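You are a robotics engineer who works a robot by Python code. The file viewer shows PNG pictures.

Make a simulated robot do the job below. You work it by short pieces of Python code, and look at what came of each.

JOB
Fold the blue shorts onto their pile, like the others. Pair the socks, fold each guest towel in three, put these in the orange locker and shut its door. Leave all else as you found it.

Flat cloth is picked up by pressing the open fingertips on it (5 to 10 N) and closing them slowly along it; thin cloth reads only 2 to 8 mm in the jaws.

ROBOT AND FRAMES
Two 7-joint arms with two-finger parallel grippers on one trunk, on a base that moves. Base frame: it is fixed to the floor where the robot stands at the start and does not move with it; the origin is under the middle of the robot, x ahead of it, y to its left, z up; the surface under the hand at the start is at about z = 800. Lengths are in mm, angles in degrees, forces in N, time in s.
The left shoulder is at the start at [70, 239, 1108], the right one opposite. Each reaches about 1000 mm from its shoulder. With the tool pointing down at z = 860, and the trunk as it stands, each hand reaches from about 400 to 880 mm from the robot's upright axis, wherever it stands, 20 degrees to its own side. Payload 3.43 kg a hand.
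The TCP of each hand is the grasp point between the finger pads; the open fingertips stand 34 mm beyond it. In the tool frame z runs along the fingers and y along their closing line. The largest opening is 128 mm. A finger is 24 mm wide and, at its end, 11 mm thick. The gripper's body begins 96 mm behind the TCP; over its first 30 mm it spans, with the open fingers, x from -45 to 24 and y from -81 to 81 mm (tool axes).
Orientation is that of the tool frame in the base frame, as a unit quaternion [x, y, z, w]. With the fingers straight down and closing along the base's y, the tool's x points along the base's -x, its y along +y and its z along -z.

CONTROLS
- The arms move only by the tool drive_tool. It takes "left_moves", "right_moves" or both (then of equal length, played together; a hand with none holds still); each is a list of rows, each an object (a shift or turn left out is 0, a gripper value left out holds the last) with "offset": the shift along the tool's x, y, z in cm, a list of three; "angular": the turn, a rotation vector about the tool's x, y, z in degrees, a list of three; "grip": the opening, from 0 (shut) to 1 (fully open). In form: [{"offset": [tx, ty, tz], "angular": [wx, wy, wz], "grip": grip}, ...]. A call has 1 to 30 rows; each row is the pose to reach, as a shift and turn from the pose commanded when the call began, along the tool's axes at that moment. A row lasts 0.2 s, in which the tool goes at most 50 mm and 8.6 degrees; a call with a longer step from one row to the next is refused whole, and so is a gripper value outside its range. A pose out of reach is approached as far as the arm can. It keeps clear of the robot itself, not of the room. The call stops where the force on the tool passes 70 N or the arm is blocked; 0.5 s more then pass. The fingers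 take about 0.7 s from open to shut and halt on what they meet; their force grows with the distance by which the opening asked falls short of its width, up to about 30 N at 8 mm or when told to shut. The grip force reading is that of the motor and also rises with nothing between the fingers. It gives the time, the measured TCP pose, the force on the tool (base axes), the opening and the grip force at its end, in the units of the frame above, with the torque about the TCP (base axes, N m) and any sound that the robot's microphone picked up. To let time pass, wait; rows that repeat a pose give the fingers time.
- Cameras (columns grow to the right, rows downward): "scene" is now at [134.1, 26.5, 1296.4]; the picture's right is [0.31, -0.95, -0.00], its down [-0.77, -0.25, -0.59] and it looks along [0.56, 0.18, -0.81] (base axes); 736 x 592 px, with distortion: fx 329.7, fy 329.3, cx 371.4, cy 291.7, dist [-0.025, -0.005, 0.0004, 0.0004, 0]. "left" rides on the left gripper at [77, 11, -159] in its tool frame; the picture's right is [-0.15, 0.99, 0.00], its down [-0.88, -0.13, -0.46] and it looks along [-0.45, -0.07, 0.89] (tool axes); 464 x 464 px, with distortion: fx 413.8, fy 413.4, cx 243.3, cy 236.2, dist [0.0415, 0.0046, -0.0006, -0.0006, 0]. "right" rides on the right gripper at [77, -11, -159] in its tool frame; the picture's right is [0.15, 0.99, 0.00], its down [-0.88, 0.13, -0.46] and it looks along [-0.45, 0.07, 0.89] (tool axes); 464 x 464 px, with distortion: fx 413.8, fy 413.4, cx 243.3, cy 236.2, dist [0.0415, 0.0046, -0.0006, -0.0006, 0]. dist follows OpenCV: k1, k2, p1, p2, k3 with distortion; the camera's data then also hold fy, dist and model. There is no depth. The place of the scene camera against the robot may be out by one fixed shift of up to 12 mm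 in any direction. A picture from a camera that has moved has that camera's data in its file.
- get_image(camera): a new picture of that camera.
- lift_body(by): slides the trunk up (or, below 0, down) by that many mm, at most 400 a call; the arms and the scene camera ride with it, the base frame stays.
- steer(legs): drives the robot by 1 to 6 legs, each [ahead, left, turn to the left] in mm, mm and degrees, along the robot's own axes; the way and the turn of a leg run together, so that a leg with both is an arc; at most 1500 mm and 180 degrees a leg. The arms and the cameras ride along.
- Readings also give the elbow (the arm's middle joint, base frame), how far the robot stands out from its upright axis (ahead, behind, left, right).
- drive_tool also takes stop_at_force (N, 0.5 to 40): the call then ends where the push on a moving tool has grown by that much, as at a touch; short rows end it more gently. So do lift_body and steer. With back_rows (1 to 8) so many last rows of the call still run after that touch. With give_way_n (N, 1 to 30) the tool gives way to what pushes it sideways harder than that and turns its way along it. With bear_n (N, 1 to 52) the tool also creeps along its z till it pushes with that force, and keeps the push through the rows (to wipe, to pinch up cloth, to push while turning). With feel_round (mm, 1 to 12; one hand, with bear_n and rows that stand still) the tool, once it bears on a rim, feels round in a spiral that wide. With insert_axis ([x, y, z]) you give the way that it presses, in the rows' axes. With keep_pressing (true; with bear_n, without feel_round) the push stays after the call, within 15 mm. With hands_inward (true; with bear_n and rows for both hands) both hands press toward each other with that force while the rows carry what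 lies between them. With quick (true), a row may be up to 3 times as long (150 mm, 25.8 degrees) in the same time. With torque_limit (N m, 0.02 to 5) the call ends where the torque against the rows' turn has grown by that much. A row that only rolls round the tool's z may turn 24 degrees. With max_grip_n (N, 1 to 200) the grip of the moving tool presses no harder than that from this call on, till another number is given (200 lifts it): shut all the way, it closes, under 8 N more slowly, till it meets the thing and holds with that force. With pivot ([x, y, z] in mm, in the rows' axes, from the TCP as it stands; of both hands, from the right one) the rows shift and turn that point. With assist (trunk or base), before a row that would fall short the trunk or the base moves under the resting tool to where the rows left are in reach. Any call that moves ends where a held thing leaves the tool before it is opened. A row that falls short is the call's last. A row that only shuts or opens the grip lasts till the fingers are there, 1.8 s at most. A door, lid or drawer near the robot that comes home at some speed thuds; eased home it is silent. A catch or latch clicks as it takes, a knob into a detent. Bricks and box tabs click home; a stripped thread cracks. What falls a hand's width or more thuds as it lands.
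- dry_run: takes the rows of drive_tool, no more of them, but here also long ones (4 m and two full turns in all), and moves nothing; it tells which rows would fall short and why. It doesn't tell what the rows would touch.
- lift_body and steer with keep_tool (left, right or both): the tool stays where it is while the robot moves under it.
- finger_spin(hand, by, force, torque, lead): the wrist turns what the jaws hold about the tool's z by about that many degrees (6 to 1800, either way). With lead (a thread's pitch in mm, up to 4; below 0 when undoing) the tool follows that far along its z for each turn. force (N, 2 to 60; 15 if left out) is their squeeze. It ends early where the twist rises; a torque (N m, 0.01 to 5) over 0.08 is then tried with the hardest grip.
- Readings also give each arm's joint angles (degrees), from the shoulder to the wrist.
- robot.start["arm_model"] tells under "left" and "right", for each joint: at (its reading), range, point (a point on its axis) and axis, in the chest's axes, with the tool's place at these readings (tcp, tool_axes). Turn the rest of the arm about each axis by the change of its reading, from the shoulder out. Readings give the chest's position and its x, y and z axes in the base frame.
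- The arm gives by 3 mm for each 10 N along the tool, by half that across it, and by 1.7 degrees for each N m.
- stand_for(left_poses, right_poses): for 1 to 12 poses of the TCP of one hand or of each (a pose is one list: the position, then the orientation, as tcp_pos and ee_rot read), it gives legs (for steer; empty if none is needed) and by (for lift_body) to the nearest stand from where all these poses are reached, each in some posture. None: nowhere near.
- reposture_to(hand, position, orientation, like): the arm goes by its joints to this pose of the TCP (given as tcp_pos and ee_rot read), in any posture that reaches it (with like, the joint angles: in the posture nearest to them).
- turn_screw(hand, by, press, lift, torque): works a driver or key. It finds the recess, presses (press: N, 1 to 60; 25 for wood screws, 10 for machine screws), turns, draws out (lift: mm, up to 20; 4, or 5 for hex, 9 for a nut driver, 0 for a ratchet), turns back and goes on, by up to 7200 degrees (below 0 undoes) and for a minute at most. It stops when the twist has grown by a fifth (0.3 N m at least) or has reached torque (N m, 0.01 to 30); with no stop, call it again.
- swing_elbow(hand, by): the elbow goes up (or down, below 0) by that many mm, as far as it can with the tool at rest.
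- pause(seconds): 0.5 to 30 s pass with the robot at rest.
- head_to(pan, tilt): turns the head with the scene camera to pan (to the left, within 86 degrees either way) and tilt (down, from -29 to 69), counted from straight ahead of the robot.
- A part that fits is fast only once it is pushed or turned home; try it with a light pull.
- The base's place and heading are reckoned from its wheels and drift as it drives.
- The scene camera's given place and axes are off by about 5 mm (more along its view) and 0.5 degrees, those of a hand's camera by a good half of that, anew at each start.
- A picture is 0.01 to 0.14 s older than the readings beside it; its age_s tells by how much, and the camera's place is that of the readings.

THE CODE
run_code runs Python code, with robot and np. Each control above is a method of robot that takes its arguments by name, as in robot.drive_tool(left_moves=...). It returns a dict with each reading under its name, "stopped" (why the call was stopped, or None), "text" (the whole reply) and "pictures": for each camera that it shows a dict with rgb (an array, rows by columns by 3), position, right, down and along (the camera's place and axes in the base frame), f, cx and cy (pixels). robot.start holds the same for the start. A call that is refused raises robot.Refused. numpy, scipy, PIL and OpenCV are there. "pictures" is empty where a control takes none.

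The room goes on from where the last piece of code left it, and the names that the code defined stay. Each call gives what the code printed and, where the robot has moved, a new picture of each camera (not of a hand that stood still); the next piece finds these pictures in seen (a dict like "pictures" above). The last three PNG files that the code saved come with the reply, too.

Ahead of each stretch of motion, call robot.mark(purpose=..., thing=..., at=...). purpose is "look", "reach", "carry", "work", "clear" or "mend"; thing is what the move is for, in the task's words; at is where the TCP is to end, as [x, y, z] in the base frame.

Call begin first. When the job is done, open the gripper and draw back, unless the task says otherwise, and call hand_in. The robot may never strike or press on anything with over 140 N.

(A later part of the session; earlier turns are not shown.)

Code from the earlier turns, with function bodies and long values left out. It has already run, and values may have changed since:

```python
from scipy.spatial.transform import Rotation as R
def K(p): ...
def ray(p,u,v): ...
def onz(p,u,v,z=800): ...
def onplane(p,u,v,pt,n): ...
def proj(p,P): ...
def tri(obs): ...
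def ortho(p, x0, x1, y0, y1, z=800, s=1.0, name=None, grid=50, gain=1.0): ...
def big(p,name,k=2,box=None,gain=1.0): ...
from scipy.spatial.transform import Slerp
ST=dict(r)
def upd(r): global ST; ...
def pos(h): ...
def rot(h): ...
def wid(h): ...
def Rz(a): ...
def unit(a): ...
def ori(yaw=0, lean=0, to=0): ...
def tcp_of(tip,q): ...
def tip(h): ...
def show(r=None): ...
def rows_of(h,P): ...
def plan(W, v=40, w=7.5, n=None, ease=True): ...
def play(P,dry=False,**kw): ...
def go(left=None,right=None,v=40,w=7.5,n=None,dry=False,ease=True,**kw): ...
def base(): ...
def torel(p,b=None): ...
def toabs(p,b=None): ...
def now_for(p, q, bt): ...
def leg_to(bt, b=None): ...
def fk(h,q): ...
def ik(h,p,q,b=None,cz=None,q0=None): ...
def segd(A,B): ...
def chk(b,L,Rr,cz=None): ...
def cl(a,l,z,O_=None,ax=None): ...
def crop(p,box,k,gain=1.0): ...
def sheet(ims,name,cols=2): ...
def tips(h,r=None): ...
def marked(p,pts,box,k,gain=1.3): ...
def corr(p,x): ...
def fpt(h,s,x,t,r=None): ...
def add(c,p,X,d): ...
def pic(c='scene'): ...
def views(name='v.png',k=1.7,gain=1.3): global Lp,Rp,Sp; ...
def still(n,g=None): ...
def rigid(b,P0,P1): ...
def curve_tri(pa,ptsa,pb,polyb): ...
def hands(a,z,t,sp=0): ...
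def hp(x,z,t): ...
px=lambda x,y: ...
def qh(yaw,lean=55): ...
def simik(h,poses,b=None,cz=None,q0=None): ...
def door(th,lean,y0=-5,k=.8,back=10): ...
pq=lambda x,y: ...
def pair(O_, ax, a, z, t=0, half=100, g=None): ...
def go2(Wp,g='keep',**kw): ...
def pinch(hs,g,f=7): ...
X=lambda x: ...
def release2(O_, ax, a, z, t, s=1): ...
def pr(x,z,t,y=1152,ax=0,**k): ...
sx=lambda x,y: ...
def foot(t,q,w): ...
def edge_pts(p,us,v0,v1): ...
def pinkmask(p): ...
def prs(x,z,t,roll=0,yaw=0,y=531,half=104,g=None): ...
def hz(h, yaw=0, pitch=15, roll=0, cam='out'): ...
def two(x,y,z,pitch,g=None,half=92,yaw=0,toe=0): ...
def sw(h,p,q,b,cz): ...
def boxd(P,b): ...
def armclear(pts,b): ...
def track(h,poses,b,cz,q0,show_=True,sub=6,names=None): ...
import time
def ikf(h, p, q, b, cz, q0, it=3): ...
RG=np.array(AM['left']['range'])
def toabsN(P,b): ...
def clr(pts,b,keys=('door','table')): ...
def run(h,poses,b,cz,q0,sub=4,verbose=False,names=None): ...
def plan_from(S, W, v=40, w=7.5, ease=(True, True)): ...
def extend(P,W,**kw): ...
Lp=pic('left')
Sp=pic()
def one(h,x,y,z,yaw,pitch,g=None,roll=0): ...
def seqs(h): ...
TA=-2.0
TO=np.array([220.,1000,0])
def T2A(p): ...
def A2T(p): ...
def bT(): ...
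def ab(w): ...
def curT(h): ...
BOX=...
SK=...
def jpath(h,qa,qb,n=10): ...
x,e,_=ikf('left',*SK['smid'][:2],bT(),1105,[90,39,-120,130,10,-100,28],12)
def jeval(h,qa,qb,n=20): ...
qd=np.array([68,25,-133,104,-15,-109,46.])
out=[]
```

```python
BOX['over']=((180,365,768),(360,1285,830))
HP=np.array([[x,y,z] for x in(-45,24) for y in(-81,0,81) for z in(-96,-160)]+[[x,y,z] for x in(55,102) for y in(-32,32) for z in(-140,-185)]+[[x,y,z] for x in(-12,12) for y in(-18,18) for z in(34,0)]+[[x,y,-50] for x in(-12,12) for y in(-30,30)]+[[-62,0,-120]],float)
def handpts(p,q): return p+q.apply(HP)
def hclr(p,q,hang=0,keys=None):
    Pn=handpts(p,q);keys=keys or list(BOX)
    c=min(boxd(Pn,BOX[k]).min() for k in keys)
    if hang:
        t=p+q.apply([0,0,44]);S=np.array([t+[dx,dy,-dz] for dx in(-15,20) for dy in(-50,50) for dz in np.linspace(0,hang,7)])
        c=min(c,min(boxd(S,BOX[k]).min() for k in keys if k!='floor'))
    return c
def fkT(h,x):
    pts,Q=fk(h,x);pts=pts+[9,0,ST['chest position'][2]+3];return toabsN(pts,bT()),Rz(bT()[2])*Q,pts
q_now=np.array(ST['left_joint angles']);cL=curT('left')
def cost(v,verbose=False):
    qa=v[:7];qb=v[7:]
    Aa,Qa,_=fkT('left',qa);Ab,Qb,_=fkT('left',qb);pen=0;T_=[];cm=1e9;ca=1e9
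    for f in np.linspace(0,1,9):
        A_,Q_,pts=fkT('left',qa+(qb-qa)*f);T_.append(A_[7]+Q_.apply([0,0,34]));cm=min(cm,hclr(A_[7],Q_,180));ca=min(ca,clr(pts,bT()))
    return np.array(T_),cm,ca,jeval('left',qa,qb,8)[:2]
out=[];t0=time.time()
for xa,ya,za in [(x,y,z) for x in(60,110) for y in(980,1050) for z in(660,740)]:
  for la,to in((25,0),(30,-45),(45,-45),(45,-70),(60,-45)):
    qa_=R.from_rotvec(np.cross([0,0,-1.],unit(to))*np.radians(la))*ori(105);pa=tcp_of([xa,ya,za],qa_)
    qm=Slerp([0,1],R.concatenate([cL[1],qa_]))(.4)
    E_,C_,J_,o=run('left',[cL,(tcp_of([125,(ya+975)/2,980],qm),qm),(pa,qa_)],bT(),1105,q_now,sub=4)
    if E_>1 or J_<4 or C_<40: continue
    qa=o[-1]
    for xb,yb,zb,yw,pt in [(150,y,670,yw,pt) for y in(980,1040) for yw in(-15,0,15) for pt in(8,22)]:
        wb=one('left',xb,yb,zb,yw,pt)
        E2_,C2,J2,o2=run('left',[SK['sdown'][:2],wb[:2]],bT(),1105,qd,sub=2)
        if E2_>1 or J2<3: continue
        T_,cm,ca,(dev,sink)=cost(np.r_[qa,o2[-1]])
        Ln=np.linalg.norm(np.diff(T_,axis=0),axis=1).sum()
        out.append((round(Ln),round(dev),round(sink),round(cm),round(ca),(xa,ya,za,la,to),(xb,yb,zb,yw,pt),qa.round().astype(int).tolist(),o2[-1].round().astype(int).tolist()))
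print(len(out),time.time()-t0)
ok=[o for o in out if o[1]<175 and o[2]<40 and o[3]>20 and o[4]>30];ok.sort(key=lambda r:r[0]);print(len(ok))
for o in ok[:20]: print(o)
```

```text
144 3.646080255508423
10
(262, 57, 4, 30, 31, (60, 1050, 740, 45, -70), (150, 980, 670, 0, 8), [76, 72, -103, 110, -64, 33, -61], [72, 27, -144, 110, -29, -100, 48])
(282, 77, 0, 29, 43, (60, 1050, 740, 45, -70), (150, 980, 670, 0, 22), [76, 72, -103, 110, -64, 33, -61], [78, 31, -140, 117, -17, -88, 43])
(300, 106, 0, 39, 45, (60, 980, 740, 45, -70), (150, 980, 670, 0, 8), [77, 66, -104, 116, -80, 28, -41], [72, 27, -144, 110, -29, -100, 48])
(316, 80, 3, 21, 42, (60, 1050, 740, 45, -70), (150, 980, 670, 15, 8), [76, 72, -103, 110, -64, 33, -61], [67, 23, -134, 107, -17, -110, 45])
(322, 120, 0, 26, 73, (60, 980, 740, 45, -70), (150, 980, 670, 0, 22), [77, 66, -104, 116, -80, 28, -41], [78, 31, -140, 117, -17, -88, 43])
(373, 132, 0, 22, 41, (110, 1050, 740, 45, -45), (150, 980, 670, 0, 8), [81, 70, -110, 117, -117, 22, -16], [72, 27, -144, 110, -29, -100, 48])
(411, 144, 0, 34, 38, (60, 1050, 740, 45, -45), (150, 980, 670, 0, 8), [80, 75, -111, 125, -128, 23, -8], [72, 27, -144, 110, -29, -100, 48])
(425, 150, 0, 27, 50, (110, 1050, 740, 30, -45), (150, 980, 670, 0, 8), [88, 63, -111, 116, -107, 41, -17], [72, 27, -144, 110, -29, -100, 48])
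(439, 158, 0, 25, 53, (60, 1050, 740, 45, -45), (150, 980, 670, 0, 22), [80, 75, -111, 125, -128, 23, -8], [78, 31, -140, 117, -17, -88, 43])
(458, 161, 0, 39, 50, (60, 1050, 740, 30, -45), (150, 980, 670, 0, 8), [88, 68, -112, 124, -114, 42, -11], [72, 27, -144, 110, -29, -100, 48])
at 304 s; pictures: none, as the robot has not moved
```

```python
from scipy.optimize import minimize
def sockpath(v):
    qb=np.clip(v[:7],RG[:,0]+4,RG[:,1]-4);A_,Q_,_=fkT('left',qb)
    C=one('left',v[7],v[8],v[9],v[10],v[11],roll=v[12]);D=one('left',v[13],v[14],v[15],v[16],v[17],roll=v[18])
    return qb,[(A_[7],Q_),C[:2],D[:2],SK['sdown'][:2],SK['sinn'][:2],SK['slaid'][:2],SK['sout'][:2]]
def scost(v,verbose=False):
    qb,Ps=sockpath(v);T_,cm,ca,(dev,sink)=cost(np.r_[q_now,qb])
    E_,C_,J_,o=run('left',Ps,bT(),1105,qb,sub=2,verbose=verbose)
    hc=1e9
    for i in range(3):
        S=Slerp([0,1],R.concatenate([Ps[i][1],Ps[i+1][1]]))
        for f in(0,.25,.5,.75): hc=min(hc,hclr(Ps[i][0]+(Ps[i+1][0]-Ps[i][0])*f,S(f),180,keys=['over','table','door']))
    tp=np.array([p+q.apply([0,0,34]) for p,q in Ps[:4]])
    Ln=np.linalg.norm(np.diff(T_,axis=0),axis=1).sum()+np.linalg.norm(np.diff(tp,axis=0),axis=1).sum()
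    rotn=sum(np.degrees((Ps[i][1].inv()*Ps[i+1][1]).magnitude()) for i in range(3))
    pen=20*max(0,dev-165)+20*max(0,sink-30)+20*max(0,25-cm)+20*max(0,20-hc)+200*max(0,E_-.5)+60*max(0,4.5-J_)+15*max(0,30-C_)+5*max(0,800-T_[:,1].min())+30*max(0,qb[5]+25)
    if verbose: print(dict(Ln=Ln,rot=rotn,dev=dev,sink=sink,cm=cm,hc=hc,E=E_,J=J_,C=C_,pen=pen));print(T_.round(),tp.round())
    return Ln+2*rotn+pen
v0=np.r_[[122,52,-132,134,-10,-48,52],[135,990,990,-20,25,-15],[130,1010,800,0,22,0]]
sc_=np.r_[[6]*7,[15,20,20,8,8,8],[15,20,20,8,8,8]]
rng=np.random.default_rng(0);best=v0.astype(float);cb=scost(best);t0=time.time();sg=1.
while time.time()-t0<70:
    v=best+sg*sc_*rng.normal(size=len(best))*(rng.random(len(best))<.3)
    c=scost(v)
    if c<cb: best,cb=v,c;sg=min(sg*1.3,1.5)
    else: sg=max(sg*.97,.15)
print(best.round(1),cb);scost(best,True)
```

```text
[ 139.9   77.1 -142.4  132.7  -16.3  -25.3   50.   120.4 1031.6  923.8
  -19.7    2.8  -24.1  129.6 1016.1  774.4   -2.7   11.4  -16.9] 915.7600141382749
   left None 0.0 [140, 77, -142, 133, -16, -25, 50] el [-324. 1423. 1181.] clr 303
   left None 0.0 [101, 65, -142, 138, -45, -62, 58] el [-218. 1392. 1122.] clr 122
   left None 0.0 [80, 44, -138, 129, -32, -91, 51] el [-101. 1296. 1032.] clr 80
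   left None 0.0 [67, 26, -130, 104, -17, -109, 44] el [ -59. 1179.  934.] clr 52
   left None 0.9 [62, 11, -127, 32, -16, -59, 56] el [ -46. 1071.  892.] clr 36
   left None 0.0 [57, 18, -126, 59, -8, -68, 50] el [ -72. 1118.  870.] clr 38
   left None 0.0 [59, 23, -126, 86, -8, -89, 48] el [ -74. 1154.  887.] clr 31
{'Ln': np.float64(715.3432850007001), 'rot': np.float64(54.02417991694681), 'dev': np.float64(48.24975099866476), 'sink': np.float64(1.542908319463777), 'cm': np.float64(24.844676762565086), 'hc': np.float64(20.52089531244394), 'E': np.float64(0.946309522774914), 'J': np.float64(4.590161567009233), 'C': np.float64(31.445873031724076), 'pen': np.float64(92.36836930368106)}
[[ 268.  973. 1045.]
 [ 263.  963. 1044.]
 [ 251.  952. 1051.]
 [ 235.  945. 1066.]
 [ 219.  945. 1088.]
 [ 205.  958. 1112.]
 [ 192.  985. 1133.]
 [ 178. 1024. 1143.]
 [ 159. 1072. 1136.]] [[ 159. 1072. 1136.]
 [ 120. 1032.  924.]
 [ 130. 1016.  774.]
 [ 175. 1020.  680.]]
at 304 s; pictures: none, as the robot has not moved
```

```python
qb,Ps=sockpath(best)
pB,qB,_=ab(Ps[0]);print(pB,qB.as_quat(),qb)
robot.mark(purpose='carry',thing='socks',at=ab(SK['sdown'])[0].tolist())
r=upd(robot.reposture_to(hand='left',position=pB.round(1).tolist(),orientation=qB.as_quat().round(4).tolist(),like=qb.round(1).tolist()))
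show()
run('left',[curT('left')]+Ps[1:],bT(),ST['chest position'][2],ST['left_joint angles'],verbose=True)
Wd=[ab((p,q,0)) for p,q in Ps[1:4]]
go(left=Wd,v=36,dry=True)
Lp=pic('left');Sp=pic();sheet([crop(Lp,(0,0,464,464),1.8,1.4),crop(Sp,(100,0,400,300),2.8,1.3)],'v.png')
```

```text
[ 131.90599554 1089.66140487 1135.11328031] [-0.50223225 -0.49002825 -0.2150739  -0.67924833] [ 139.9020494    77.07954155 -142.43517871  132.69578694  -16.29187688
  -25.33788707   50.00865586]
Traceback (most recent call last):
  File "code110", line 4, in <module>
    r=upd(robot.reposture_to(hand='left',position=pB.round(1).tolist(),orientation=qB.as_quat().round(4).tolist(),like=qb.round(1).tolist()))
          ~~~~~~~~~~~~~~~~~~^^^^^^^^^^^^^^^^^^^^^^^^^^^^^^^^^^^^^^^^^^^^^^^^^^^^^^^^^^^^^^^^^^^^^^^^^^^^^^^^^^^^^^^^^^^^^^^^^^^^^^^^^^^^^^^^
Refused: it found no way there; nothing moved
at 304 s; pictures: scene
```

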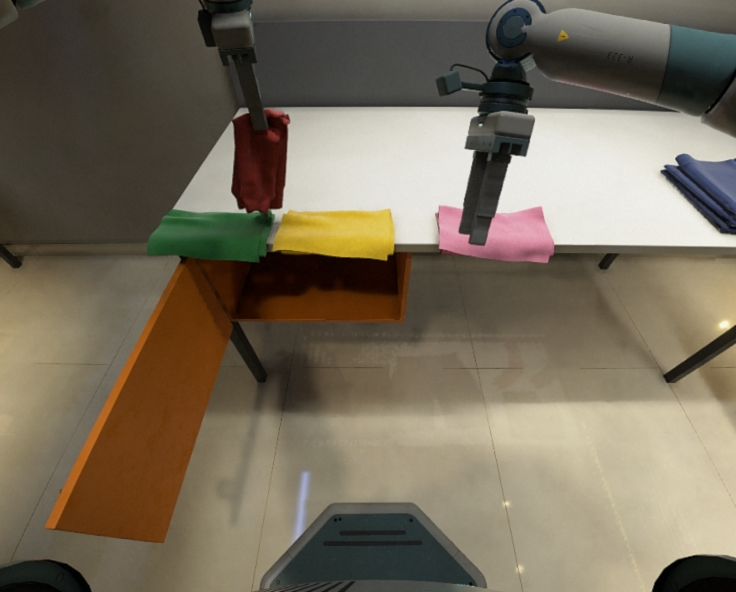

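```python
def scost2(v,verbose=False):
    qb,Ps=sockpath(v);T_,cm,ca,(dev,sink)=cost(np.r_[q_now,qb])
    E_,C_,J_,o=run('left',Ps[:4],bT(),1105,qb,sub=2,verbose=verbose)
    hc=1e9
    for i in range(3):
        S=Slerp([0,1],R.concatenate([Ps[i][1],Ps[i+1][1]]))
        for f in(0,.25,.5,.75): hc=min(hc,hclr(Ps[i][0]+(Ps[i+1][0]-Ps[i][0])*f,S(f),180,keys=['over','table','door']))
    tp=np.array([p+q.apply([0,0,34]) for p,q in Ps[:4]])
    Ln=np.linalg.norm(np.diff(T_,axis=0),axis=1).sum()+np.linalg.norm(np.diff(tp,axis=0),axis=1).sum()
    rotn=sum(np.degrees((Ps[i][1].inv()*Ps[i+1][1]).magnitude()) for i in range(3))
    Jb=np.minimum(qb-RG[:,0],RG[:,1]-qb).min()
    pen=20*max(0,dev-120)+20*max(0,sink-15)+20*max(0,25-cm)+20*max(0,20-hc)+200*max(0,E_-.5)+60*max(0,5-J_)+60*max(0,14-Jb)+5*max(0,50-C_)+5*max(0,830-T_[:,1].min())+30*max(0,qb[5]+25)
    if verbose: print(dict(Ln=Ln,rot=rotn,dev=dev,sink=sink,cm=cm,hc=hc,E=E_,J=J_,C=C_,pen=pen));print(T_.round(),tp.round())
    return Ln+2*rotn+pen+1.5*np.abs(qb-q_now)[:4].sum()
v0=best.copy();v0[:7]=[125,62,-130,128,-20,-28,48]
best2=v0;cb=scost2(best2);t0=time.time();sg=1.
while time.time()-t0<70:
    v=best2+sg*sc_*rng.normal(size=len(best2))*(rng.random(len(best2))<.3)
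    c=scost2(v)
    if c<cb: best2,cb=v,c;sg=min(sg*1.3,1.5)
    else: sg=max(sg*.97,.15)
print(best2.round(1),cb);scost2(best2,True)
qb,Ps=sockpath(best2);run('left',Ps,bT(),1105,qb,verbose=True)
```

```text
[ 1.3360e+02  7.2200e+01 -1.3250e+02  1.2950e+02 -1.5800e+01 -2.5000e+01
  5.1700e+01  1.1390e+02  1.0250e+03  9.0260e+02 -1.9300e+01  6.1000e+00
 -2.3800e+01  1.3030e+02  1.0207e+03  7.7630e+02  9.0000e-01  1.4500e+01
 -1.3200e+01] 1144.8281723388804
   left None 0.0 [134, 72, -132, 130, -16, -25, 52] el [-291. 1411. 1200.] clr 315
   left None 0.0 [97, 65, -139, 139, -42, -62, 54] el [-214. 1390. 1111.] clr 120
   left None 0.0 [81, 44, -135, 131, -25, -93, 46] el [ -98. 1293. 1036.] clr 95
   left None 0.0 [66, 26, -130, 104, -17, -109, 44] el [ -60. 1181.  932.] clr 50
{'Ln': np.float64(794.9077140423219), 'rot': np.float64(58.604557306865665), 'dev': np.float64(69.66640385734706), 'sink': np.float64(1.4840955302242946), 'cm': np.float64(24.988359870660133), 'hc': np.float64(19.97754649567591), 'E': np.float64(0.007531362780273201), 'J': np.float64(5.233918827166491), 'C': np.float64(50.47444739259598), 'pen': np.float64(0.6818726732791447)}
[[ 268.  973. 1045.]
 [ 264.  952. 1045.]
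 [ 253.  931. 1054.]
 [ 239.  916. 1074.]
 [ 225.  911. 1102.]
 [ 213.  921. 1133.]
 [ 204.  947. 1160.]
 [ 195.  989. 1176.]
 [ 181. 1042. 1174.]] [[ 181. 1042. 1174.]
 [ 114. 1025.  903.]
 [ 130. 1021.  776.]
 [ 175. 1020.  680.]]
   left None 0.0 [134, 72, -132, 130, -16, -25, 52] el [-291. 1411. 1200.] clr 315
   left None 0.0 [97, 65, -139, 139, -42, -62, 54] el [-215. 1390. 1111.] clr 120
   left None 0.0 [81, 44, -135, 131, -25, -93, 46] el [ -99. 1294. 1035.] clr 95
   left None 0.0 [66, 26, -129, 104, -18, -109, 43] el [ -61. 1182.  931.] clr 49
   left None 0.1 [61, 11, -126, 32, -16, -58, 56] el [ -47. 1070.  890.] clr 37
   left None 0.0 [57, 18, -125, 59, -8, -68, 50] el [ -73. 1119.  869.] clr 36
   left None 0.0 [59, 23, -126, 86, -9, -89, 47] el [ -75. 1156.  886.] clr 29
at 304 s; pictures: none, as the robot has not moved
```

```python
pB,qB,_=ab(Ps[0])
robot.mark(purpose='carry',thing='socks',at=ab(SK['sdown'])[0].tolist())
try:
    r=upd(robot.reposture_to(hand='left',position=pB.round(1).tolist(),orientation=qB.as_quat().round(4).tolist(),like=qb.round(1).tolist()))
    show()
    run('left',[curT('left')]+Ps[1:],bT(),ST['chest position'][2],ST['left_joint angles'],verbose=True)
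    Wd=[ab((p,q,0)) for p,q in Ps[1:4]]
    go(left=Wd,v=36,dry=True)
    Lp=pic('left');Sp=pic();sheet([crop(Lp,(0,0,464,464),1.8,1.4),crop(Sp,(100,0,400,300),2.8,1.3)],'v.png')
except robot.Refused as e:
    print('refused',e)
    # the same joint path as rows, tested only
    Pj=[]
    for f in np.linspace(0,1,25)[1:]:
        A_,Q_,_=fkT('left',q_now+(qb-q_now)*f);Pj.append(ab((A_[7],Q_,0)))
    print(robot.dry_run(left_moves=rows_of('left',Pj))['text'])
    print(robot.dry_run(left_moves=rows_of('left',Pj+[ab((p,q,0)) for p,q in Ps[1:6]]))['text'])
```

```text
refused it found no way there; nothing moved
every row is in reach
left hand would fall short: row 26, 27, 28, 29 (row 26: joint 3, 5 at its end (1 is at the shoulder); short by 13.0 mm and 34.0 degrees; another posture of the arm reaches the last pose; with assist the robot looks for a place from which the rows are in reach)
at 304 s; pictures: scene
```

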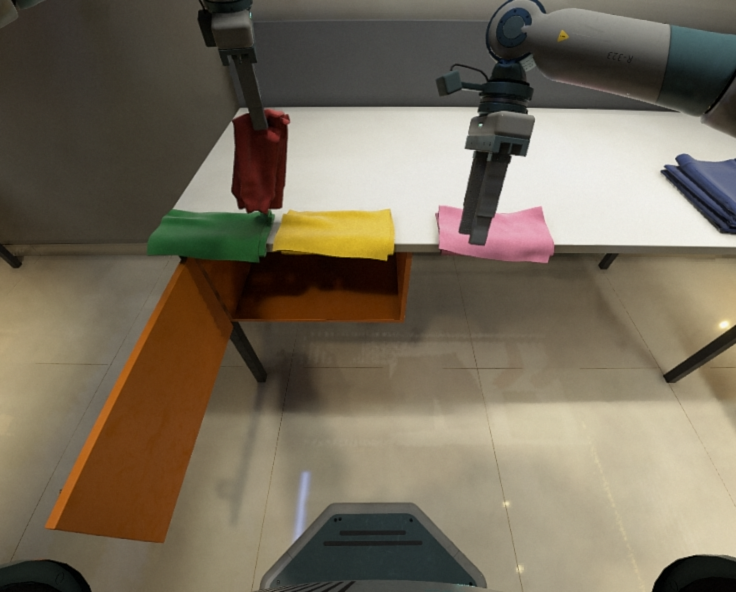

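```python
INIT=[]
for f,tp in((.3,(235,930,1050)),(.62,(175,900,1060)),(.95,(125,950,1000))):
    A_,Q_,_=fkT('left',q_now+(np.array([115,58,-112,130,-45,-38,25.])-q_now)*f);INIT.append((np.array(tp,float),Q_))
INIT+=[(np.array([120,1005,880.]),hz('left',-18,15,-15)),(np.array([130,1020,776.]),hz('left',1,14,-8))]
def fpath(v):
    v=v.reshape(-1,6);Ps=[]
    for (tp,q),d in zip(INIT,v):
        q=R.from_rotvec(np.radians(d[3:]))*q;Ps.append((tcp_of(tp+d[:3],q),q))
    return Ps
def dense(h,Ps,v=36,w=7.5,S=None):
    S=S or (*curT(h),None)
    return plan_from({h:(S[0],S[1],None)},{h:[(p[0],p[1],None) for p in Ps]},v=v,w=w)[h]
def follow(h,D,q0,hang=0,verbose=False,hk=('over','table','door')):
    x=np.array(q0,float);E=0;Cm=Hc=Jm=1e9;X=[x];b=bT();cz=ST['chest position'][2]
    for i,(p,q,*_) in enumerate(D):
        x,e,pts=ikf(h,p,q,b,cz,x,2);E=max(E,e);c=clr(pts,b);Cm=min(Cm,c);Jm=min(Jm,np.minimum(x-RG[:,0],RG[:,1]-x).min());hc=hclr(p,q,hang,keys=list(hk));Hc=min(Hc,hc);X.append(x)
        if verbose: print(i,(p+q.apply([0,0,34])).round(),'%.1f'%e,x.round().astype(int).tolist(),'el',toabsN(pts,b)[3].round(),round(c),round(hc))
    return E,Cm,Hc,Jm,np.array(X)
def fcost(v,verbose=False):
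    D=dense('left',fpath(v)+[SK['sdown'][:2]]);E_,C_,H_,J_,X=follow('left',D,q_now,180,verbose)
    tp=np.array([cL[0]+cL[1].apply([0,0,34])]+[p+q.apply([0,0,34]) for p,q,_ in D]);dq=np.abs(np.diff(X,axis=0))
    Ln=np.linalg.norm(np.diff(tp,axis=0),axis=1).sum();qa=R.concatenate([cL[1]]+[d[1] for d in D]);rn=np.degrees((qa[:-1].inv()*qa[1:]).magnitude()).sum()
    pen=(3000 if X[-1,5]>0 else 0)+200*max(0,E_-1)+20*max(0,20-H_)+60*max(0,5-J_)+8*max(0,X[-1,2]+127)+5*max(0,820-tp[:,1].min())+40*max(0,dq[:,[0,2,4,6]].max()-9)+10*max(0,40-C_)
    if verbose: print(dict(Ln=Ln,rn=rn,E=E_,C=C_,H=H_,J=J_,dq=dq.max(0),pen=pen))
    return Ln+2*rn+.7*dq.sum()+pen
sc3=np.tile([18,22,22,8,8,8],5);b3=np.zeros(30);cb=fcost(b3);print(cb);t0=time.time();sg=1.;n=0
while time.time()-t0<100:
    v=b3+sg*sc3*rng.normal(size=30)*(rng.random(30)<.25);c=fcost(v);n+=1
    if c<cb: b3,cb=v,c;sg=min(sg*1.3,1.5)
    else: sg=max(sg*.97,.2)
print(n,cb);fcost(b3,True)
```

```text
3706.265832700159
2881 1873.6782173986485
0 [ 261.  970. 1040.] 0.0 [114, 27, -102, 74, -77, 87, -31] el [ -50. 1182. 1264.] 339 20
1 [ 249.  953. 1047.] 0.0 [114, 31, -100, 81, -77, 83, -26] el [ -62. 1204. 1263.] 336 28
2 [ 234.  935. 1056.] 0.0 [114, 35, -98, 88, -77, 77, -21] el [ -75. 1230. 1259.] 333 37
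3 [ 222.  919. 1063.] 0.0 [114, 38, -96, 94, -78, 71, -16] el [ -88. 1253. 1250.] 328 44
4 [ 214.  909. 1067.] 0.0 [113, 42, -95, 100, -80, 65, -11] el [-101. 1276. 1238.] 323 49
5 [ 206.  901. 1068.] 0.0 [111, 45, -94, 103, -81, 60, -6] el [-110. 1291. 1227.] 319 50
6 [ 201.  895. 1069.] 0.0 [110, 47, -93, 107, -83, 54, 1] el [-119. 1305. 1215.] 314 52
7 [ 196.  890. 1070.] 0.0 [108, 50, -93, 110, -85, 49, 7] el [-128. 1318. 1202.] 310 54
8 [ 192.  886. 1071.] 0.0 [106, 52, -92, 113, -89, 43, 15] el [-138. 1330. 1190.] 306 55
9 [ 187.  883. 1072.] 0.0 [104, 54, -92, 117, -95, 38, 24] el [-148. 1341. 1177.] 302 56
10 [ 181.  882. 1071.] 0.0 [101, 57, -91, 119, -97, 31, 28] el [-159. 1352. 1160.] 295 57
11 [ 173.  884. 1067.] 0.0 [97, 59, -91, 120, -98, 24, 31] el [-172. 1363. 1141.] 288 54
12 [ 165.  889. 1061.] 0.0 [93, 62, -90, 121, -99, 17, 33] el [-186. 1374. 1121.] 279 48
13 [ 157.  896. 1052.] 0.0 [88, 64, -90, 122, -99, 9, 33] el [-201. 1383. 1103.] 269 40
14 [ 149.  904. 1042.] 1.0 [88, 66, -97, 123, -98, -3, 33] el [-213. 1389. 1100.] 237 31
15 [ 142.  914. 1030.] 0.3 [90, 67, -105, 122, -101, -15, 37] el [-217. 1392. 1101.] 198 24
16 [ 135.  924. 1018.] 0.0 [86, 67, -107, 121, -103, -24, 40] el [-221. 1393. 1085.] 159 21
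17 [ 130.  933. 1006.] 0.0 [81, 66, -108, 120, -104, -33, 42] el [-221. 1392. 1069.] 122 25
18 [126. 942. 995.] 0.0 [77, 65, -108, 118, -105, -42, 44] el [-217. 1388. 1052.] 87 28
19 [124. 950. 986.] 0.0 [73, 63, -108, 116, -105, -50, 46] el [-211. 1381. 1034.] 58 30
20 [125. 955. 974.] 0.0 [71, 64, -108, 118, -100, -51, 46] el [-214. 1382. 1028.] 53 29
21 [127. 961. 962.] 0.0 [70, 65, -108, 121, -93, -49, 45] el [-222. 1385. 1028.] 57 26
22 [128. 966. 950.] 0.0 [69, 66, -108, 123, -85, -47, 43] el [-228. 1389. 1028.] 63 24
23 [129. 971. 937.] 0.0 [69, 66, -108, 126, -77, -46, 41] el [-233. 1391. 1030.] 70 23
24 [130. 976. 925.] 0.0 [70, 67, -108, 128, -68, -45, 39] el [-237. 1394. 1033.] 79 22
25 [131. 980. 913.] 0.0 [71, 68, -108, 130, -59, -44, 37] el [-239. 1395. 1037.] 89 21
26 [131. 984. 900.] 0.0 [72, 68, -109, 132, -49, -44, 35] el [-239. 1396. 1042.] 99 20
27 [131. 987. 887.] 0.0 [74, 68, -110, 133, -40, -43, 34] el [-237. 1396. 1048.] 109 20
28 [131. 989. 873.] 0.0 [77, 68, -111, 134, -30, -43, 33] el [-233. 1396. 1054.] 119 21
29 [130. 991. 859.] 0.0 [79, 67, -112, 134, -21, -43, 32] el [-228. 1394. 1061.] 129 22
30 [130. 993. 845.] 0.0 [80, 64, -113, 136, -14, -50, 30] el [-210. 1385. 1062.] 136 21
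31 [131. 994. 833.] 0.0 [80, 60, -114, 137, -10, -63, 28] el [-180. 1366. 1055.] 145 20
32 [131. 994. 820.] 0.0 [79, 54, -114, 138, -6, -76, 27] el [-147. 1341. 1046.] 149 20
33 [131. 994. 807.] 0.0 [78, 48, -113, 137, -2, -87, 27] el [-117. 1311. 1033.] 149 21
34 [130. 995. 791.] 0.0 [76, 42, -112, 135, 2, -97, 27] el [ -91. 1280. 1017.] 141 22
35 [130. 998. 773.] 0.0 [74, 38, -113, 131, 2, -105, 28] el [ -76. 1253.  998.] 123 22
36 [ 139. 1002.  750.] 0.0 [70, 35, -117, 126, -8, -107, 30] el [ -75. 1238.  972.] 92 25
37 [ 154. 1009.  720.] 0.1 [66, 33, -120, 117, -16, -107, 33] el [ -76. 1222.  945.] 61 35
38 [ 169. 1017.  692.] 0.0 [63, 30, -122, 108, -21, -107, 36] el [ -79. 1206.  922.] 39 58
39 [ 175. 1020.  680.] 0.0 [62, 29, -123, 104, -23, -107, 38] el [ -80. 1198.  912.] 31 70
{'Ln': np.float64(588.7412764570457), 'rn': np.float64(276.2624956294379), 'E': np.float64(1.047912750144336), 'C': np.float64(31.301034706427245), 'H': np.float64(19.755844827356214), 'J': np.float64(6.106448385678874), 'dq': array([ 4.66173295,  5.92598571,  8.75887659,  8.85636273,  9.55632943,
       12.86815984,  9.08580446]), 'pen': np.float64(159.33780680182684)}
at 304 s; pictures: none, as the robot has not moved
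```

```python
def fcost(v,verbose=False):
    D=dense('left',fpath(v)+[SK['sdown'][:2]],v=40,w=8.);E_,C_,H_,J_,X=follow('left',D,q_now,180,verbose)
    tp=np.array([cL[0]+cL[1].apply([0,0,34])]+[p+q.apply([0,0,34]) for p,q,_ in D]);dq=np.abs(np.diff(X,axis=0))
    Ln=np.linalg.norm(np.diff(tp,axis=0),axis=1).sum();qa=R.concatenate([cL[1]]+[d[1] for d in D]);rn=np.degrees((qa[:-1].inv()*qa[1:]).magnitude()).sum()
    pen=(3000 if X[-1,5]>0 else 0)+200*max(0,E_-1)+20*max(0,20-H_)+60*max(0,5-J_)+10*max(0,X[-1,2]+127)+5*max(0,800-tp[:,1].min())+40*max(0,dq[:,[0,2,4,6]].max()-9)+10*max(0,40-C_)
    if verbose: print(dict(Ln=Ln,rn=rn,E=E_,C=C_,H=H_,J=J_,dq=dq.max(0),pen=pen))
    return .6*Ln+5*rn+.7*dq.sum()+pen
cb=fcost(b3);print(cb);t0=time.time();sg=1.;n=0;last=np.zeros(30)
while time.time()-t0<170:
    d=sg*sc3*rng.normal(size=30)*(rng.random(30)<.25)
    if rng.random()<.3: d=np.tile(d[:6]+d[6:12]+d[12:18],5)*np.repeat(np.exp(-((np.arange(5)-rng.uniform(0,4))/1.3)**2),6)*.7
    v=b3+d;c=fcost(v);n+=1
    if c<cb: b3,cb=v,c;sg=min(sg*1.3,1.5)
    else: sg=max(sg*.97,.2)
print(n,cb);fcost(b3,True)
D=dense('left',fpath(b3)+[SK['sdown'][:2]],v=40,w=8.)
k=np.unique(np.linspace(0,len(D)-1,min(len(D),28)).round().astype(int))
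print(robot.dry_run(left_moves=rows_of('left',[ab(D[i]) for i in k]+[ab(SK['sinn']),ab(SK['slaid'])]))['text'])
```

```text
2586.503604514342
6188 2357.6001378684578
0 [ 261.  969. 1041.] 0.0 [114, 27, -102, 74, -77, 87, -31] el [ -50. 1181. 1264.] 339 21
1 [ 247.  951. 1051.] 0.0 [114, 30, -100, 79, -76, 84, -26] el [ -61. 1201. 1264.] 337 31
2 [ 232.  932. 1062.] 0.0 [114, 34, -98, 86, -75, 79, -20] el [ -73. 1226. 1260.] 333 43
3 [ 219.  918. 1068.] 0.0 [113, 38, -95, 92, -75, 72, -15] el [ -87. 1251. 1250.] 328 49
4 [ 209.  910. 1070.] 0.0 [112, 42, -94, 97, -76, 66, -9] el [-100. 1274. 1237.] 323 51
5 [ 201.  903. 1070.] 0.0 [111, 45, -93, 103, -78, 60, -3] el [-113. 1295. 1224.] 318 52
6 [ 193.  897. 1069.] 0.0 [109, 49, -93, 108, -81, 53, 4] el [-126. 1313. 1210.] 313 52
7 [ 187.  893. 1068.] 0.0 [108, 52, -93, 113, -86, 46, 12] el [-139. 1329. 1196.] 308 52
8 [ 181.  890. 1067.] 0.1 [105, 55, -93, 117, -94, 39, 22] el [-152. 1343. 1181.] 303 52
9 [ 174.  889. 1065.] 0.0 [102, 58, -93, 120, -100, 33, 30] el [-165. 1356. 1163.] 297 51
10 [ 165.  891. 1062.] 0.0 [98, 60, -92, 122, -101, 25, 32] el [-179. 1368. 1143.] 289 48
11 [ 156.  895. 1056.] 0.0 [94, 63, -91, 123, -102, 18, 34] el [-195. 1379. 1124.] 281 43
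12 [ 147.  903. 1049.] 0.0 [89, 66, -91, 124, -101, 9, 35] el [-211. 1388. 1106.] 270 37
13 [ 139.  912. 1040.] 1.0 [90, 68, -98, 124, -100, -3, 35] el [-224. 1395. 1104.] 237 33
14 [ 131.  921. 1031.] 0.2 [92, 68, -108, 124, -102, -15, 39] el [-229. 1397. 1106.] 199 31
15 [ 125.  931. 1021.] 0.0 [88, 69, -109, 123, -104, -25, 41] el [-232. 1399. 1092.] 161 32
16 [ 120.  941. 1011.] 0.0 [83, 68, -110, 121, -105, -34, 44] el [-231. 1397. 1077.] 124 35
17 [ 117.  949. 1001.] 0.0 [79, 67, -111, 119, -105, -43, 45] el [-224. 1392. 1060.] 89 37
18 [117. 954. 991.] 0.0 [75, 65, -110, 118, -103, -49, 47] el [-218. 1387. 1045.] 66 37
19 [119. 958. 976.] 0.0 [74, 66, -110, 121, -96, -47, 45] el [-225. 1390. 1043.] 67 34
20 [121. 962. 962.] 0.0 [73, 67, -110, 123, -88, -46, 44] el [-230. 1392. 1041.] 69 31
21 [123. 966. 946.] 0.0 [72, 67, -110, 126, -80, -45, 42] el [-233. 1393. 1040.] 74 29
22 [125. 970. 930.] 0.0 [72, 67, -110, 128, -72, -44, 40] el [-235. 1394. 1040.] 79 27
23 [126. 973. 914.] 0.0 [73, 67, -111, 129, -63, -43, 39] el [-235. 1395. 1042.] 86 25
24 [127. 976. 897.] 0.0 [74, 67, -111, 131, -54, -43, 37] el [-234. 1394. 1044.] 93 24
25 [128. 978. 881.] 0.0 [75, 67, -112, 132, -45, -43, 36] el [-231. 1394. 1048.] 101 23
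26 [128. 980. 864.] 0.0 [77, 67, -113, 133, -35, -42, 36] el [-226. 1392. 1053.] 109 23
27 [128. 981. 849.] 0.0 [79, 66, -114, 133, -26, -42, 35] el [-221. 1390. 1059.] 117 23
28 [129. 983. 834.] 0.0 [81, 64, -116, 134, -18, -47, 33] el [-205. 1382. 1062.] 128 23
29 [130. 982. 822.] 0.1 [81, 58, -117, 136, -11, -61, 31] el [-172. 1362. 1058.] 139 22
30 [130. 979. 810.] 0.0 [81, 52, -116, 137, -5, -74, 30] el [-137. 1334. 1051.] 150 21
31 [130. 976. 798.] 0.0 [80, 46, -115, 136, 1, -86, 30] el [-103. 1300. 1041.] 156 21
32 [130. 975. 783.] 0.0 [79, 40, -114, 134, 6, -95, 31] el [ -77. 1265. 1028.] 152 21
33 [132. 978. 767.] 0.0 [76, 36, -114, 131, 5, -102, 32] el [ -63. 1239. 1009.] 135 20
34 [142. 986. 745.] 0.1 [72, 33, -119, 125, -4, -106, 34] el [ -62. 1224.  982.] 104 28
35 [ 156. 1000.  717.] 0.1 [69, 31, -123, 117, -13, -107, 36] el [ -64. 1209.  955.] 73 37
36 [ 169. 1014.  692.] 0.0 [66, 29, -125, 108, -18, -108, 39] el [ -68. 1197.  932.] 49 59
37 [ 175. 1020.  680.] 0.0 [64, 28, -126, 104, -20, -108, 40] el [ -70. 1190.  921.] 40 70
{'Ln': np.float64(592.7661178899434), 'rn': np.float64(275.6753807802554), 'E': np.float64(0.9907082819075065), 'C': np.float64(40.180764399280235), 'H': np.float64(20.414651113832925), 'J': np.float64(7.033596229367305), 'dq': array([ 4.61539181,  6.44664797,  9.42814302,  8.5753242 ,  9.5888241 ,
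       13.13489207,  9.91664541]), 'pen': np.float64(46.85988645112481)}
left hand would fall short: row 24 (row 24: joint 7 at its end (1 is at the shoulder); short by 16.0 mm and 209.0 degrees; another posture of the arm reaches the last pose; with assist the robot looks for a place from which the rows are in reach)
at 304 s; pictures: scene
```

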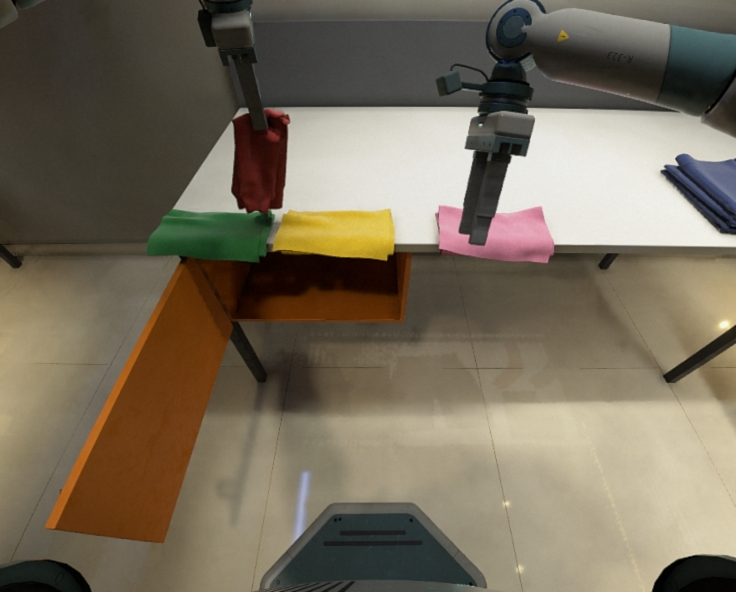

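```python
def rows_of(h,P):
    p0=pos(h);q0=rot(h);out=[];prev=np.zeros(3)
    for p,q,g in P:
        rv=np.degrees((q0.inv()*q).as_rotvec());n=np.linalg.norm(rv)
        if n>90:
            alt=rv*(n-360)/n
            if np.linalg.norm(alt-prev)<np.linalg.norm(rv-prev): rv=alt
        prev=rv
        d={'offset':(q0.inv().apply(np.array(p)-p0)/10).round(3).tolist(),'angular':rv.round(3).tolist()}
        if g is not None: d['grip']=float(np.clip(g/128.,0,1))
        out.append(d)
    return out
print(robot.dry_run(left_moves=rows_of('left',[ab(D[i]) for i in k]+[ab(SK['sinn']),ab(SK['slaid'])]))['text'])
for i in range(0,len(D),3): print(i,'gravity in tool',D[i][1].inv().apply([0,0,-1]).round(2),'z',D[i][1].apply([0,0,1]).round(2))
```

```text
every row is in reach
0 gravity in tool [-0.05  0.18  0.98] z [ 0.19 -0.   -0.98]
3 gravity in tool [-0.41  0.18  0.9 ] z [ 0.31 -0.32 -0.9 ]
6 gravity in tool [-0.7   0.07  0.71] z [ 0.45 -0.55 -0.71]
9 gravity in tool [-0.88 -0.12  0.46] z [ 0.57 -0.69 -0.46]
12 gravity in tool [-0.89 -0.41  0.18] z [ 0.55 -0.81 -0.18]
15 gravity in tool [-0.76 -0.63 -0.13] z [ 0.55 -0.82  0.13]
18 gravity in tool [-0.51 -0.77 -0.39] z [ 0.58 -0.72  0.39]
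21 gravity in tool [-0.21 -0.95 -0.21] z [ 0.76 -0.61  0.21]
24 gravity in tool [ 0.09 -1.    0.02] z [ 0.85 -0.52 -0.02]
27 gravity in tool [ 0.36 -0.89  0.28] z [ 0.84 -0.46 -0.28]
30 gravity in tool [ 0.27 -0.85  0.46] z [ 0.88 -0.15 -0.46]
33 gravity in tool [ 0.08 -0.87  0.49] z [ 0.85  0.21 -0.49]
36 gravity in tool [ 0.01 -0.99  0.15] z [ 0.93  0.33 -0.15]
at 304 s; pictures: scene
```

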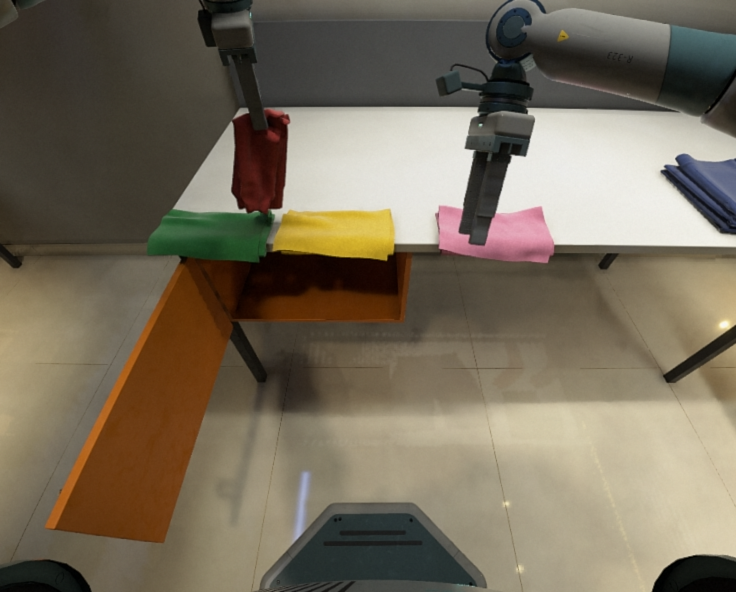

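```python
b3_old=b3.copy();INIT_old=list(INIT)
def fpath(v):
    return [one('left',*d[:5],roll=d[5])[:2] for d in v.reshape(-1,6)]
def fcost(v,verbose=False):
    D=dense('left',fpath(v)+[SK['sdown'][:2]],v=40,w=8.);E_,C_,H_,J_,X=follow('left',D,q_now,180,verbose)
    tp=np.array([cL[0]+cL[1].apply([0,0,34])]+[p+q.apply([0,0,34]) for p,q,_ in D]);dq=np.abs(np.diff(X,axis=0))
    Ln=np.linalg.norm(np.diff(tp,axis=0),axis=1).sum();qa=R.concatenate([cL[1]]+[d[1] for d in D]);rn=np.degrees((qa[:-1].inv()*qa[1:]).magnitude()).sum()
    gx=np.abs(qa.inv().apply([0,0,-1.])[:,0]).max();rh=np.linalg.norm(np.cross(tp[:,None]-np.array([70,625,940.]),[0.42,-.12,.9]),axis=2)[tp[:,2]>820].min()
    pen=(3000 if X[-1,5]>0 else 0)+200*max(0,E_-1)+20*max(0,20-H_)+60*max(0,5-J_)+10*max(0,X[-1,2]+127)+5*max(0,210-rh)+40*max(0,dq[:,[0,2,4]].max()-10)+10*max(0,40-C_)+1500*max(0,gx-.4)
    if verbose: print(dict(Ln=Ln,rn=rn,E=E_,C=C_,H=H_,J=J_,dq=dq.max(0),gx=gx,rh=rh,pen=pen))
    return .6*Ln+5*rn+.7*dq.sum()+pen
starts=[np.array([[190,950,1050,-125,80,0],[120,900,980,-80,60,0],[115,870,860,-62,28,0],[120,910,770,-40,3,0],[135,980,715,-8,3,0]],float).ravel(),
        np.array([[190,950,1050,-115,70,0],[120,900,1000,-75,40,10],[115,880,920,-58,8,10],[120,930,820,-35,-5,0],[130,990,750,-5,8,0]],float).ravel()]
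cand=[]
for s0 in starts:
    b4=s0.copy();cb=fcost(b4);print(cb);t0=time.time();sg=1.
    while time.time()-t0<85:
        d=sg*sc3*rng.normal(size=30)*(rng.random(30)<.25)
        if rng.random()<.3: d=np.tile(d[:6]+d[6:12]+d[12:18],5)*np.repeat(np.exp(-((np.arange(5)-rng.uniform(0,4))/1.3)**2),6)*.7
        v=b4+d;c=fcost(v)
        if c<cb: b4,cb=v,c;sg=min(sg*1.3,1.5)
        else: sg=max(sg*.97,.2)
    cand.append((cb,b4));print(cb,b4.reshape(-1,6).round())
cb,b4=min(cand,key=lambda c:c[0]);fcost(b4,True)
```

```text
13794.29191364059
1904.322301365834 [[ 174.  978. 1058. -123.   76.   14.]
 [ 132.  970. 1004.  -94.   47.   14.]
 [ 132.  930.  905.  -50.   13.   -7.]
 [ 132.  954.  765.  -29.   25.  -12.]
 [ 169.  996.  713.    3.   22.   -2.]]
2799.0471397445735
1911.307183271568 [[ 160.  939. 1056. -136.   84.   19.]
 [ 132.  910.  990.  -77.   40.   31.]
 [ 129.  887.  941.  -55.   11.    3.]
 [ 131.  908.  892.  -33.   12.  -12.]
 [ 127. 1001.  762.    7.   18.   -3.]]
0 [ 259.  978. 1040.] 0.0 [114, 26, -103, 71, -76, 90, -32] el [ -47. 1174. 1265.] 340 20
1 [ 241.  978. 1047.] 0.0 [114, 27, -102, 71, -73, 92, -27] el [ -51. 1180. 1267.] 340 27
2 [ 220.  978. 1053.] 0.0 [115, 28, -102, 72, -68, 95, -22] el [ -56. 1189. 1268.] 339 33
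3 [ 201.  979. 1056.] 0.0 [115, 30, -101, 72, -64, 96, -16] el [ -60. 1199. 1266.] 338 36
4 [ 184.  978. 1057.] 0.0 [114, 32, -101, 73, -60, 97, -10] el [ -65. 1210. 1262.] 335 37
5 [ 170.  978. 1058.] 0.0 [114, 34, -100, 74, -56, 96, -5] el [ -70. 1224. 1256.] 333 38
6 [ 160.  976. 1053.] 0.0 [113, 37, -99, 77, -53, 93, 0] el [ -82. 1248. 1244.] 327 34
7 [ 150.  975. 1043.] 0.0 [111, 41, -98, 81, -51, 88, 5] el [ -94. 1272. 1229.] 321 26
8 [ 142.  973. 1030.] 0.0 [109, 45, -98, 85, -49, 83, 9] el [-109. 1295. 1211.] 315 22
9 [ 136.  972. 1016.] 0.0 [107, 49, -97, 89, -47, 77, 12] el [-124. 1316. 1192.] 308 25
10 [ 132.  970. 1004.] 0.0 [104, 53, -97, 92, -45, 71, 15] el [-139. 1334. 1175.] 292 29
11 [130. 966. 994.] 0.0 [102, 56, -97, 96, -45, 64, 19] el [-156. 1350. 1161.] 275 30
12 [129. 961. 985.] 0.0 [100, 59, -97, 101, -44, 56, 22] el [-173. 1364. 1148.] 261 30
13 [128. 955. 976.] 0.0 [98, 62, -98, 105, -44, 47, 26] el [-188. 1374. 1136.] 248 30
14 [129. 948. 968.] 0.0 [96, 64, -99, 109, -45, 38, 30] el [-201. 1383. 1126.] 236 29
15 [129. 942. 958.] 0.0 [94, 66, -100, 113, -46, 28, 34] el [-212. 1389. 1117.] 225 28
16 [130. 936. 947.] 0.0 [92, 67, -103, 117, -49, 18, 39] el [-219. 1393. 1110.] 209 26
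17 [130. 932. 934.] 0.1 [92, 67, -108, 121, -52, 7, 44] el [-221. 1394. 1108.] 190 25
18 [131. 930. 918.] 0.1 [94, 66, -117, 124, -53, -6, 48] el [-215. 1391. 1111.] 167 23
19 [132. 931. 898.] 0.2 [97, 63, -126, 126, -49, -19, 47] el [-201. 1383. 1117.] 146 22
20 [132. 936. 858.] 0.4 [98, 60, -133, 128, -41, -30, 42] el [-178. 1369. 1120.] 128 21
21 [131. 944. 810.] 0.1 [94, 56, -136, 128, -36, -39, 40] el [-156. 1354. 1105.] 107 21
22 [132. 952. 771.] 0.0 [91, 52, -137, 127, -31, -47, 39] el [-136. 1338. 1090.] 97 21
23 [136. 962. 751.] 0.0 [88, 49, -137, 127, -26, -58, 37] el [-118. 1320. 1074.] 96 26
24 [148. 973. 737.] 0.0 [84, 45, -135, 126, -22, -68, 37] el [-100. 1300. 1056.] 95 27
25 [160. 984. 726.] 0.0 [82, 41, -133, 124, -18, -77, 36] el [ -85. 1279. 1039.] 96 28
26 [169. 995. 714.] 0.0 [79, 38, -131, 121, -14, -85, 36] el [ -72. 1256. 1019.] 94 38
27 [ 172. 1003.  703.] 0.0 [74, 35, -130, 117, -16, -94, 38] el [ -67. 1236.  989.] 78 48
28 [ 174. 1011.  692.] 0.0 [70, 31, -129, 111, -18, -101, 40] el [ -65. 1214.  959.] 58 58
29 [ 175. 1018.  684.] 0.0 [66, 28, -128, 106, -19, -106, 41] el [ -66. 1195.  935.] 46 67
30 [ 175. 1020.  680.] 0.0 [65, 27, -127, 104, -19, -108, 42] el [ -66. 1187.  925.] 44 70
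{'Ln': np.float64(539.6820592698), 'rn': np.float64(221.36853365134098), 'E': np.float64(0.352578210439983), 'C': np.float64(43.84485396799555), 'H': np.float64(20.057394873941348), 'J': np.float64(6.851604005069831), 'dq': array([ 4.57881636,  4.02130453,  9.17203766,  5.34565274,  8.47227952,
       12.89472664,  5.7490615 ]), 'gx': np.float64(0.1856852444770481), 'rh': np.float64(310.4428527641713), 'pen': 0}
at 304 s; pictures: none, as the robot has not moved
```

```python
D=dense('left',fpath(b4)+[SK['sdown'][:2]],v=40,w=8.)
DA=[ab((p,q,0)) for p,q,_ in D]
t1=robot.dry_run(left_moves=rows_of('left',DA[:26]+[DA[28],DA[30],ab(SK['sinn']),ab(SK['slaid'])]))['text'];print(t1)
if 'every row is in reach' in t1:
    robot.mark(purpose='carry',thing='socks',at=DA[-1][0].tolist())
    r=play({'left':DA[:23]});show()
    print(follow('left',D[23:],ST['left_joint angles'],180,True)[:4])
    Lp=pic('left');Sp=pic();sheet([crop(Lp,(0,0,464,464),1.8,1.4),crop(Sp,(100,100,400,400),2.8,1.3)],'v.png')
```

```text
every row is in reach
t 309.7 stopped None base [-490.0, 793.4, -1.3] chest z 1104.7
  left tcp [103.7, 971.1, 784.6] tip [129.9 954.4 770.7] z [ 0.77 -0.49 -0.41] F [0.7, -0.2, 1.8] w 7.3 29.8 q [83, 56, -124, 128, -24, -44, 28] el [-153.0, 1369.0, 1055.0]
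  right tcp [71.5, 617.7, 970.7] tip [ 57.3 622.  940.1] z [-0.42  0.13 -0.9 ] F [0.6, -0.5, -1.2] w 50.4 0.0 q [102, 34, -96, 89, -56, 99, -32] el [-61.0, 336.0, 1176.0]
  > left joints allow a turn about the tool's z of: [220.0, -290.0]
0 [136. 962. 751.] 0.0 [79, 54, -124, 127, -23, -54, 28] el [-148. 1340. 1038.] 87 26
1 [148. 973. 737.] 0.0 [76, 50, -123, 126, -21, -65, 27] el [-130. 1322. 1021.] 83 27
2 [160. 984. 726.] 0.0 [74, 46, -122, 124, -19, -74, 27] el [-114. 1301. 1004.] 80 28
3 [169. 995. 714.] 0.0 [71, 42, -120, 121, -16, -83, 28] el [-101. 1279.  984.] 75 38
4 [ 172. 1003.  703.] 0.0 [67, 39, -119, 117, -20, -91, 30] el [ -96. 1258.  956.] 55 48
5 [ 174. 1011.  692.] 0.0 [63, 35, -119, 111, -23, -98, 32] el [ -93. 1235.  929.] 32 58
6 [ 175. 1018.  684.] 0.0 [60, 32, -118, 106, -25, -103, 33] el [ -93. 1216.  907.] 21 67
7 [ 175. 1020.  680.] 0.0 [59, 31, -118, 104, -26, -105, 34] el [ -93. 1207.  898.] 20 70
(np.float64(0.03365396739707809), np.float64(20.063401854644326), np.float64(25.77890756185201), np.float64(9.799611406659878))
at 310 s; pictures: scene, left, v.png
```

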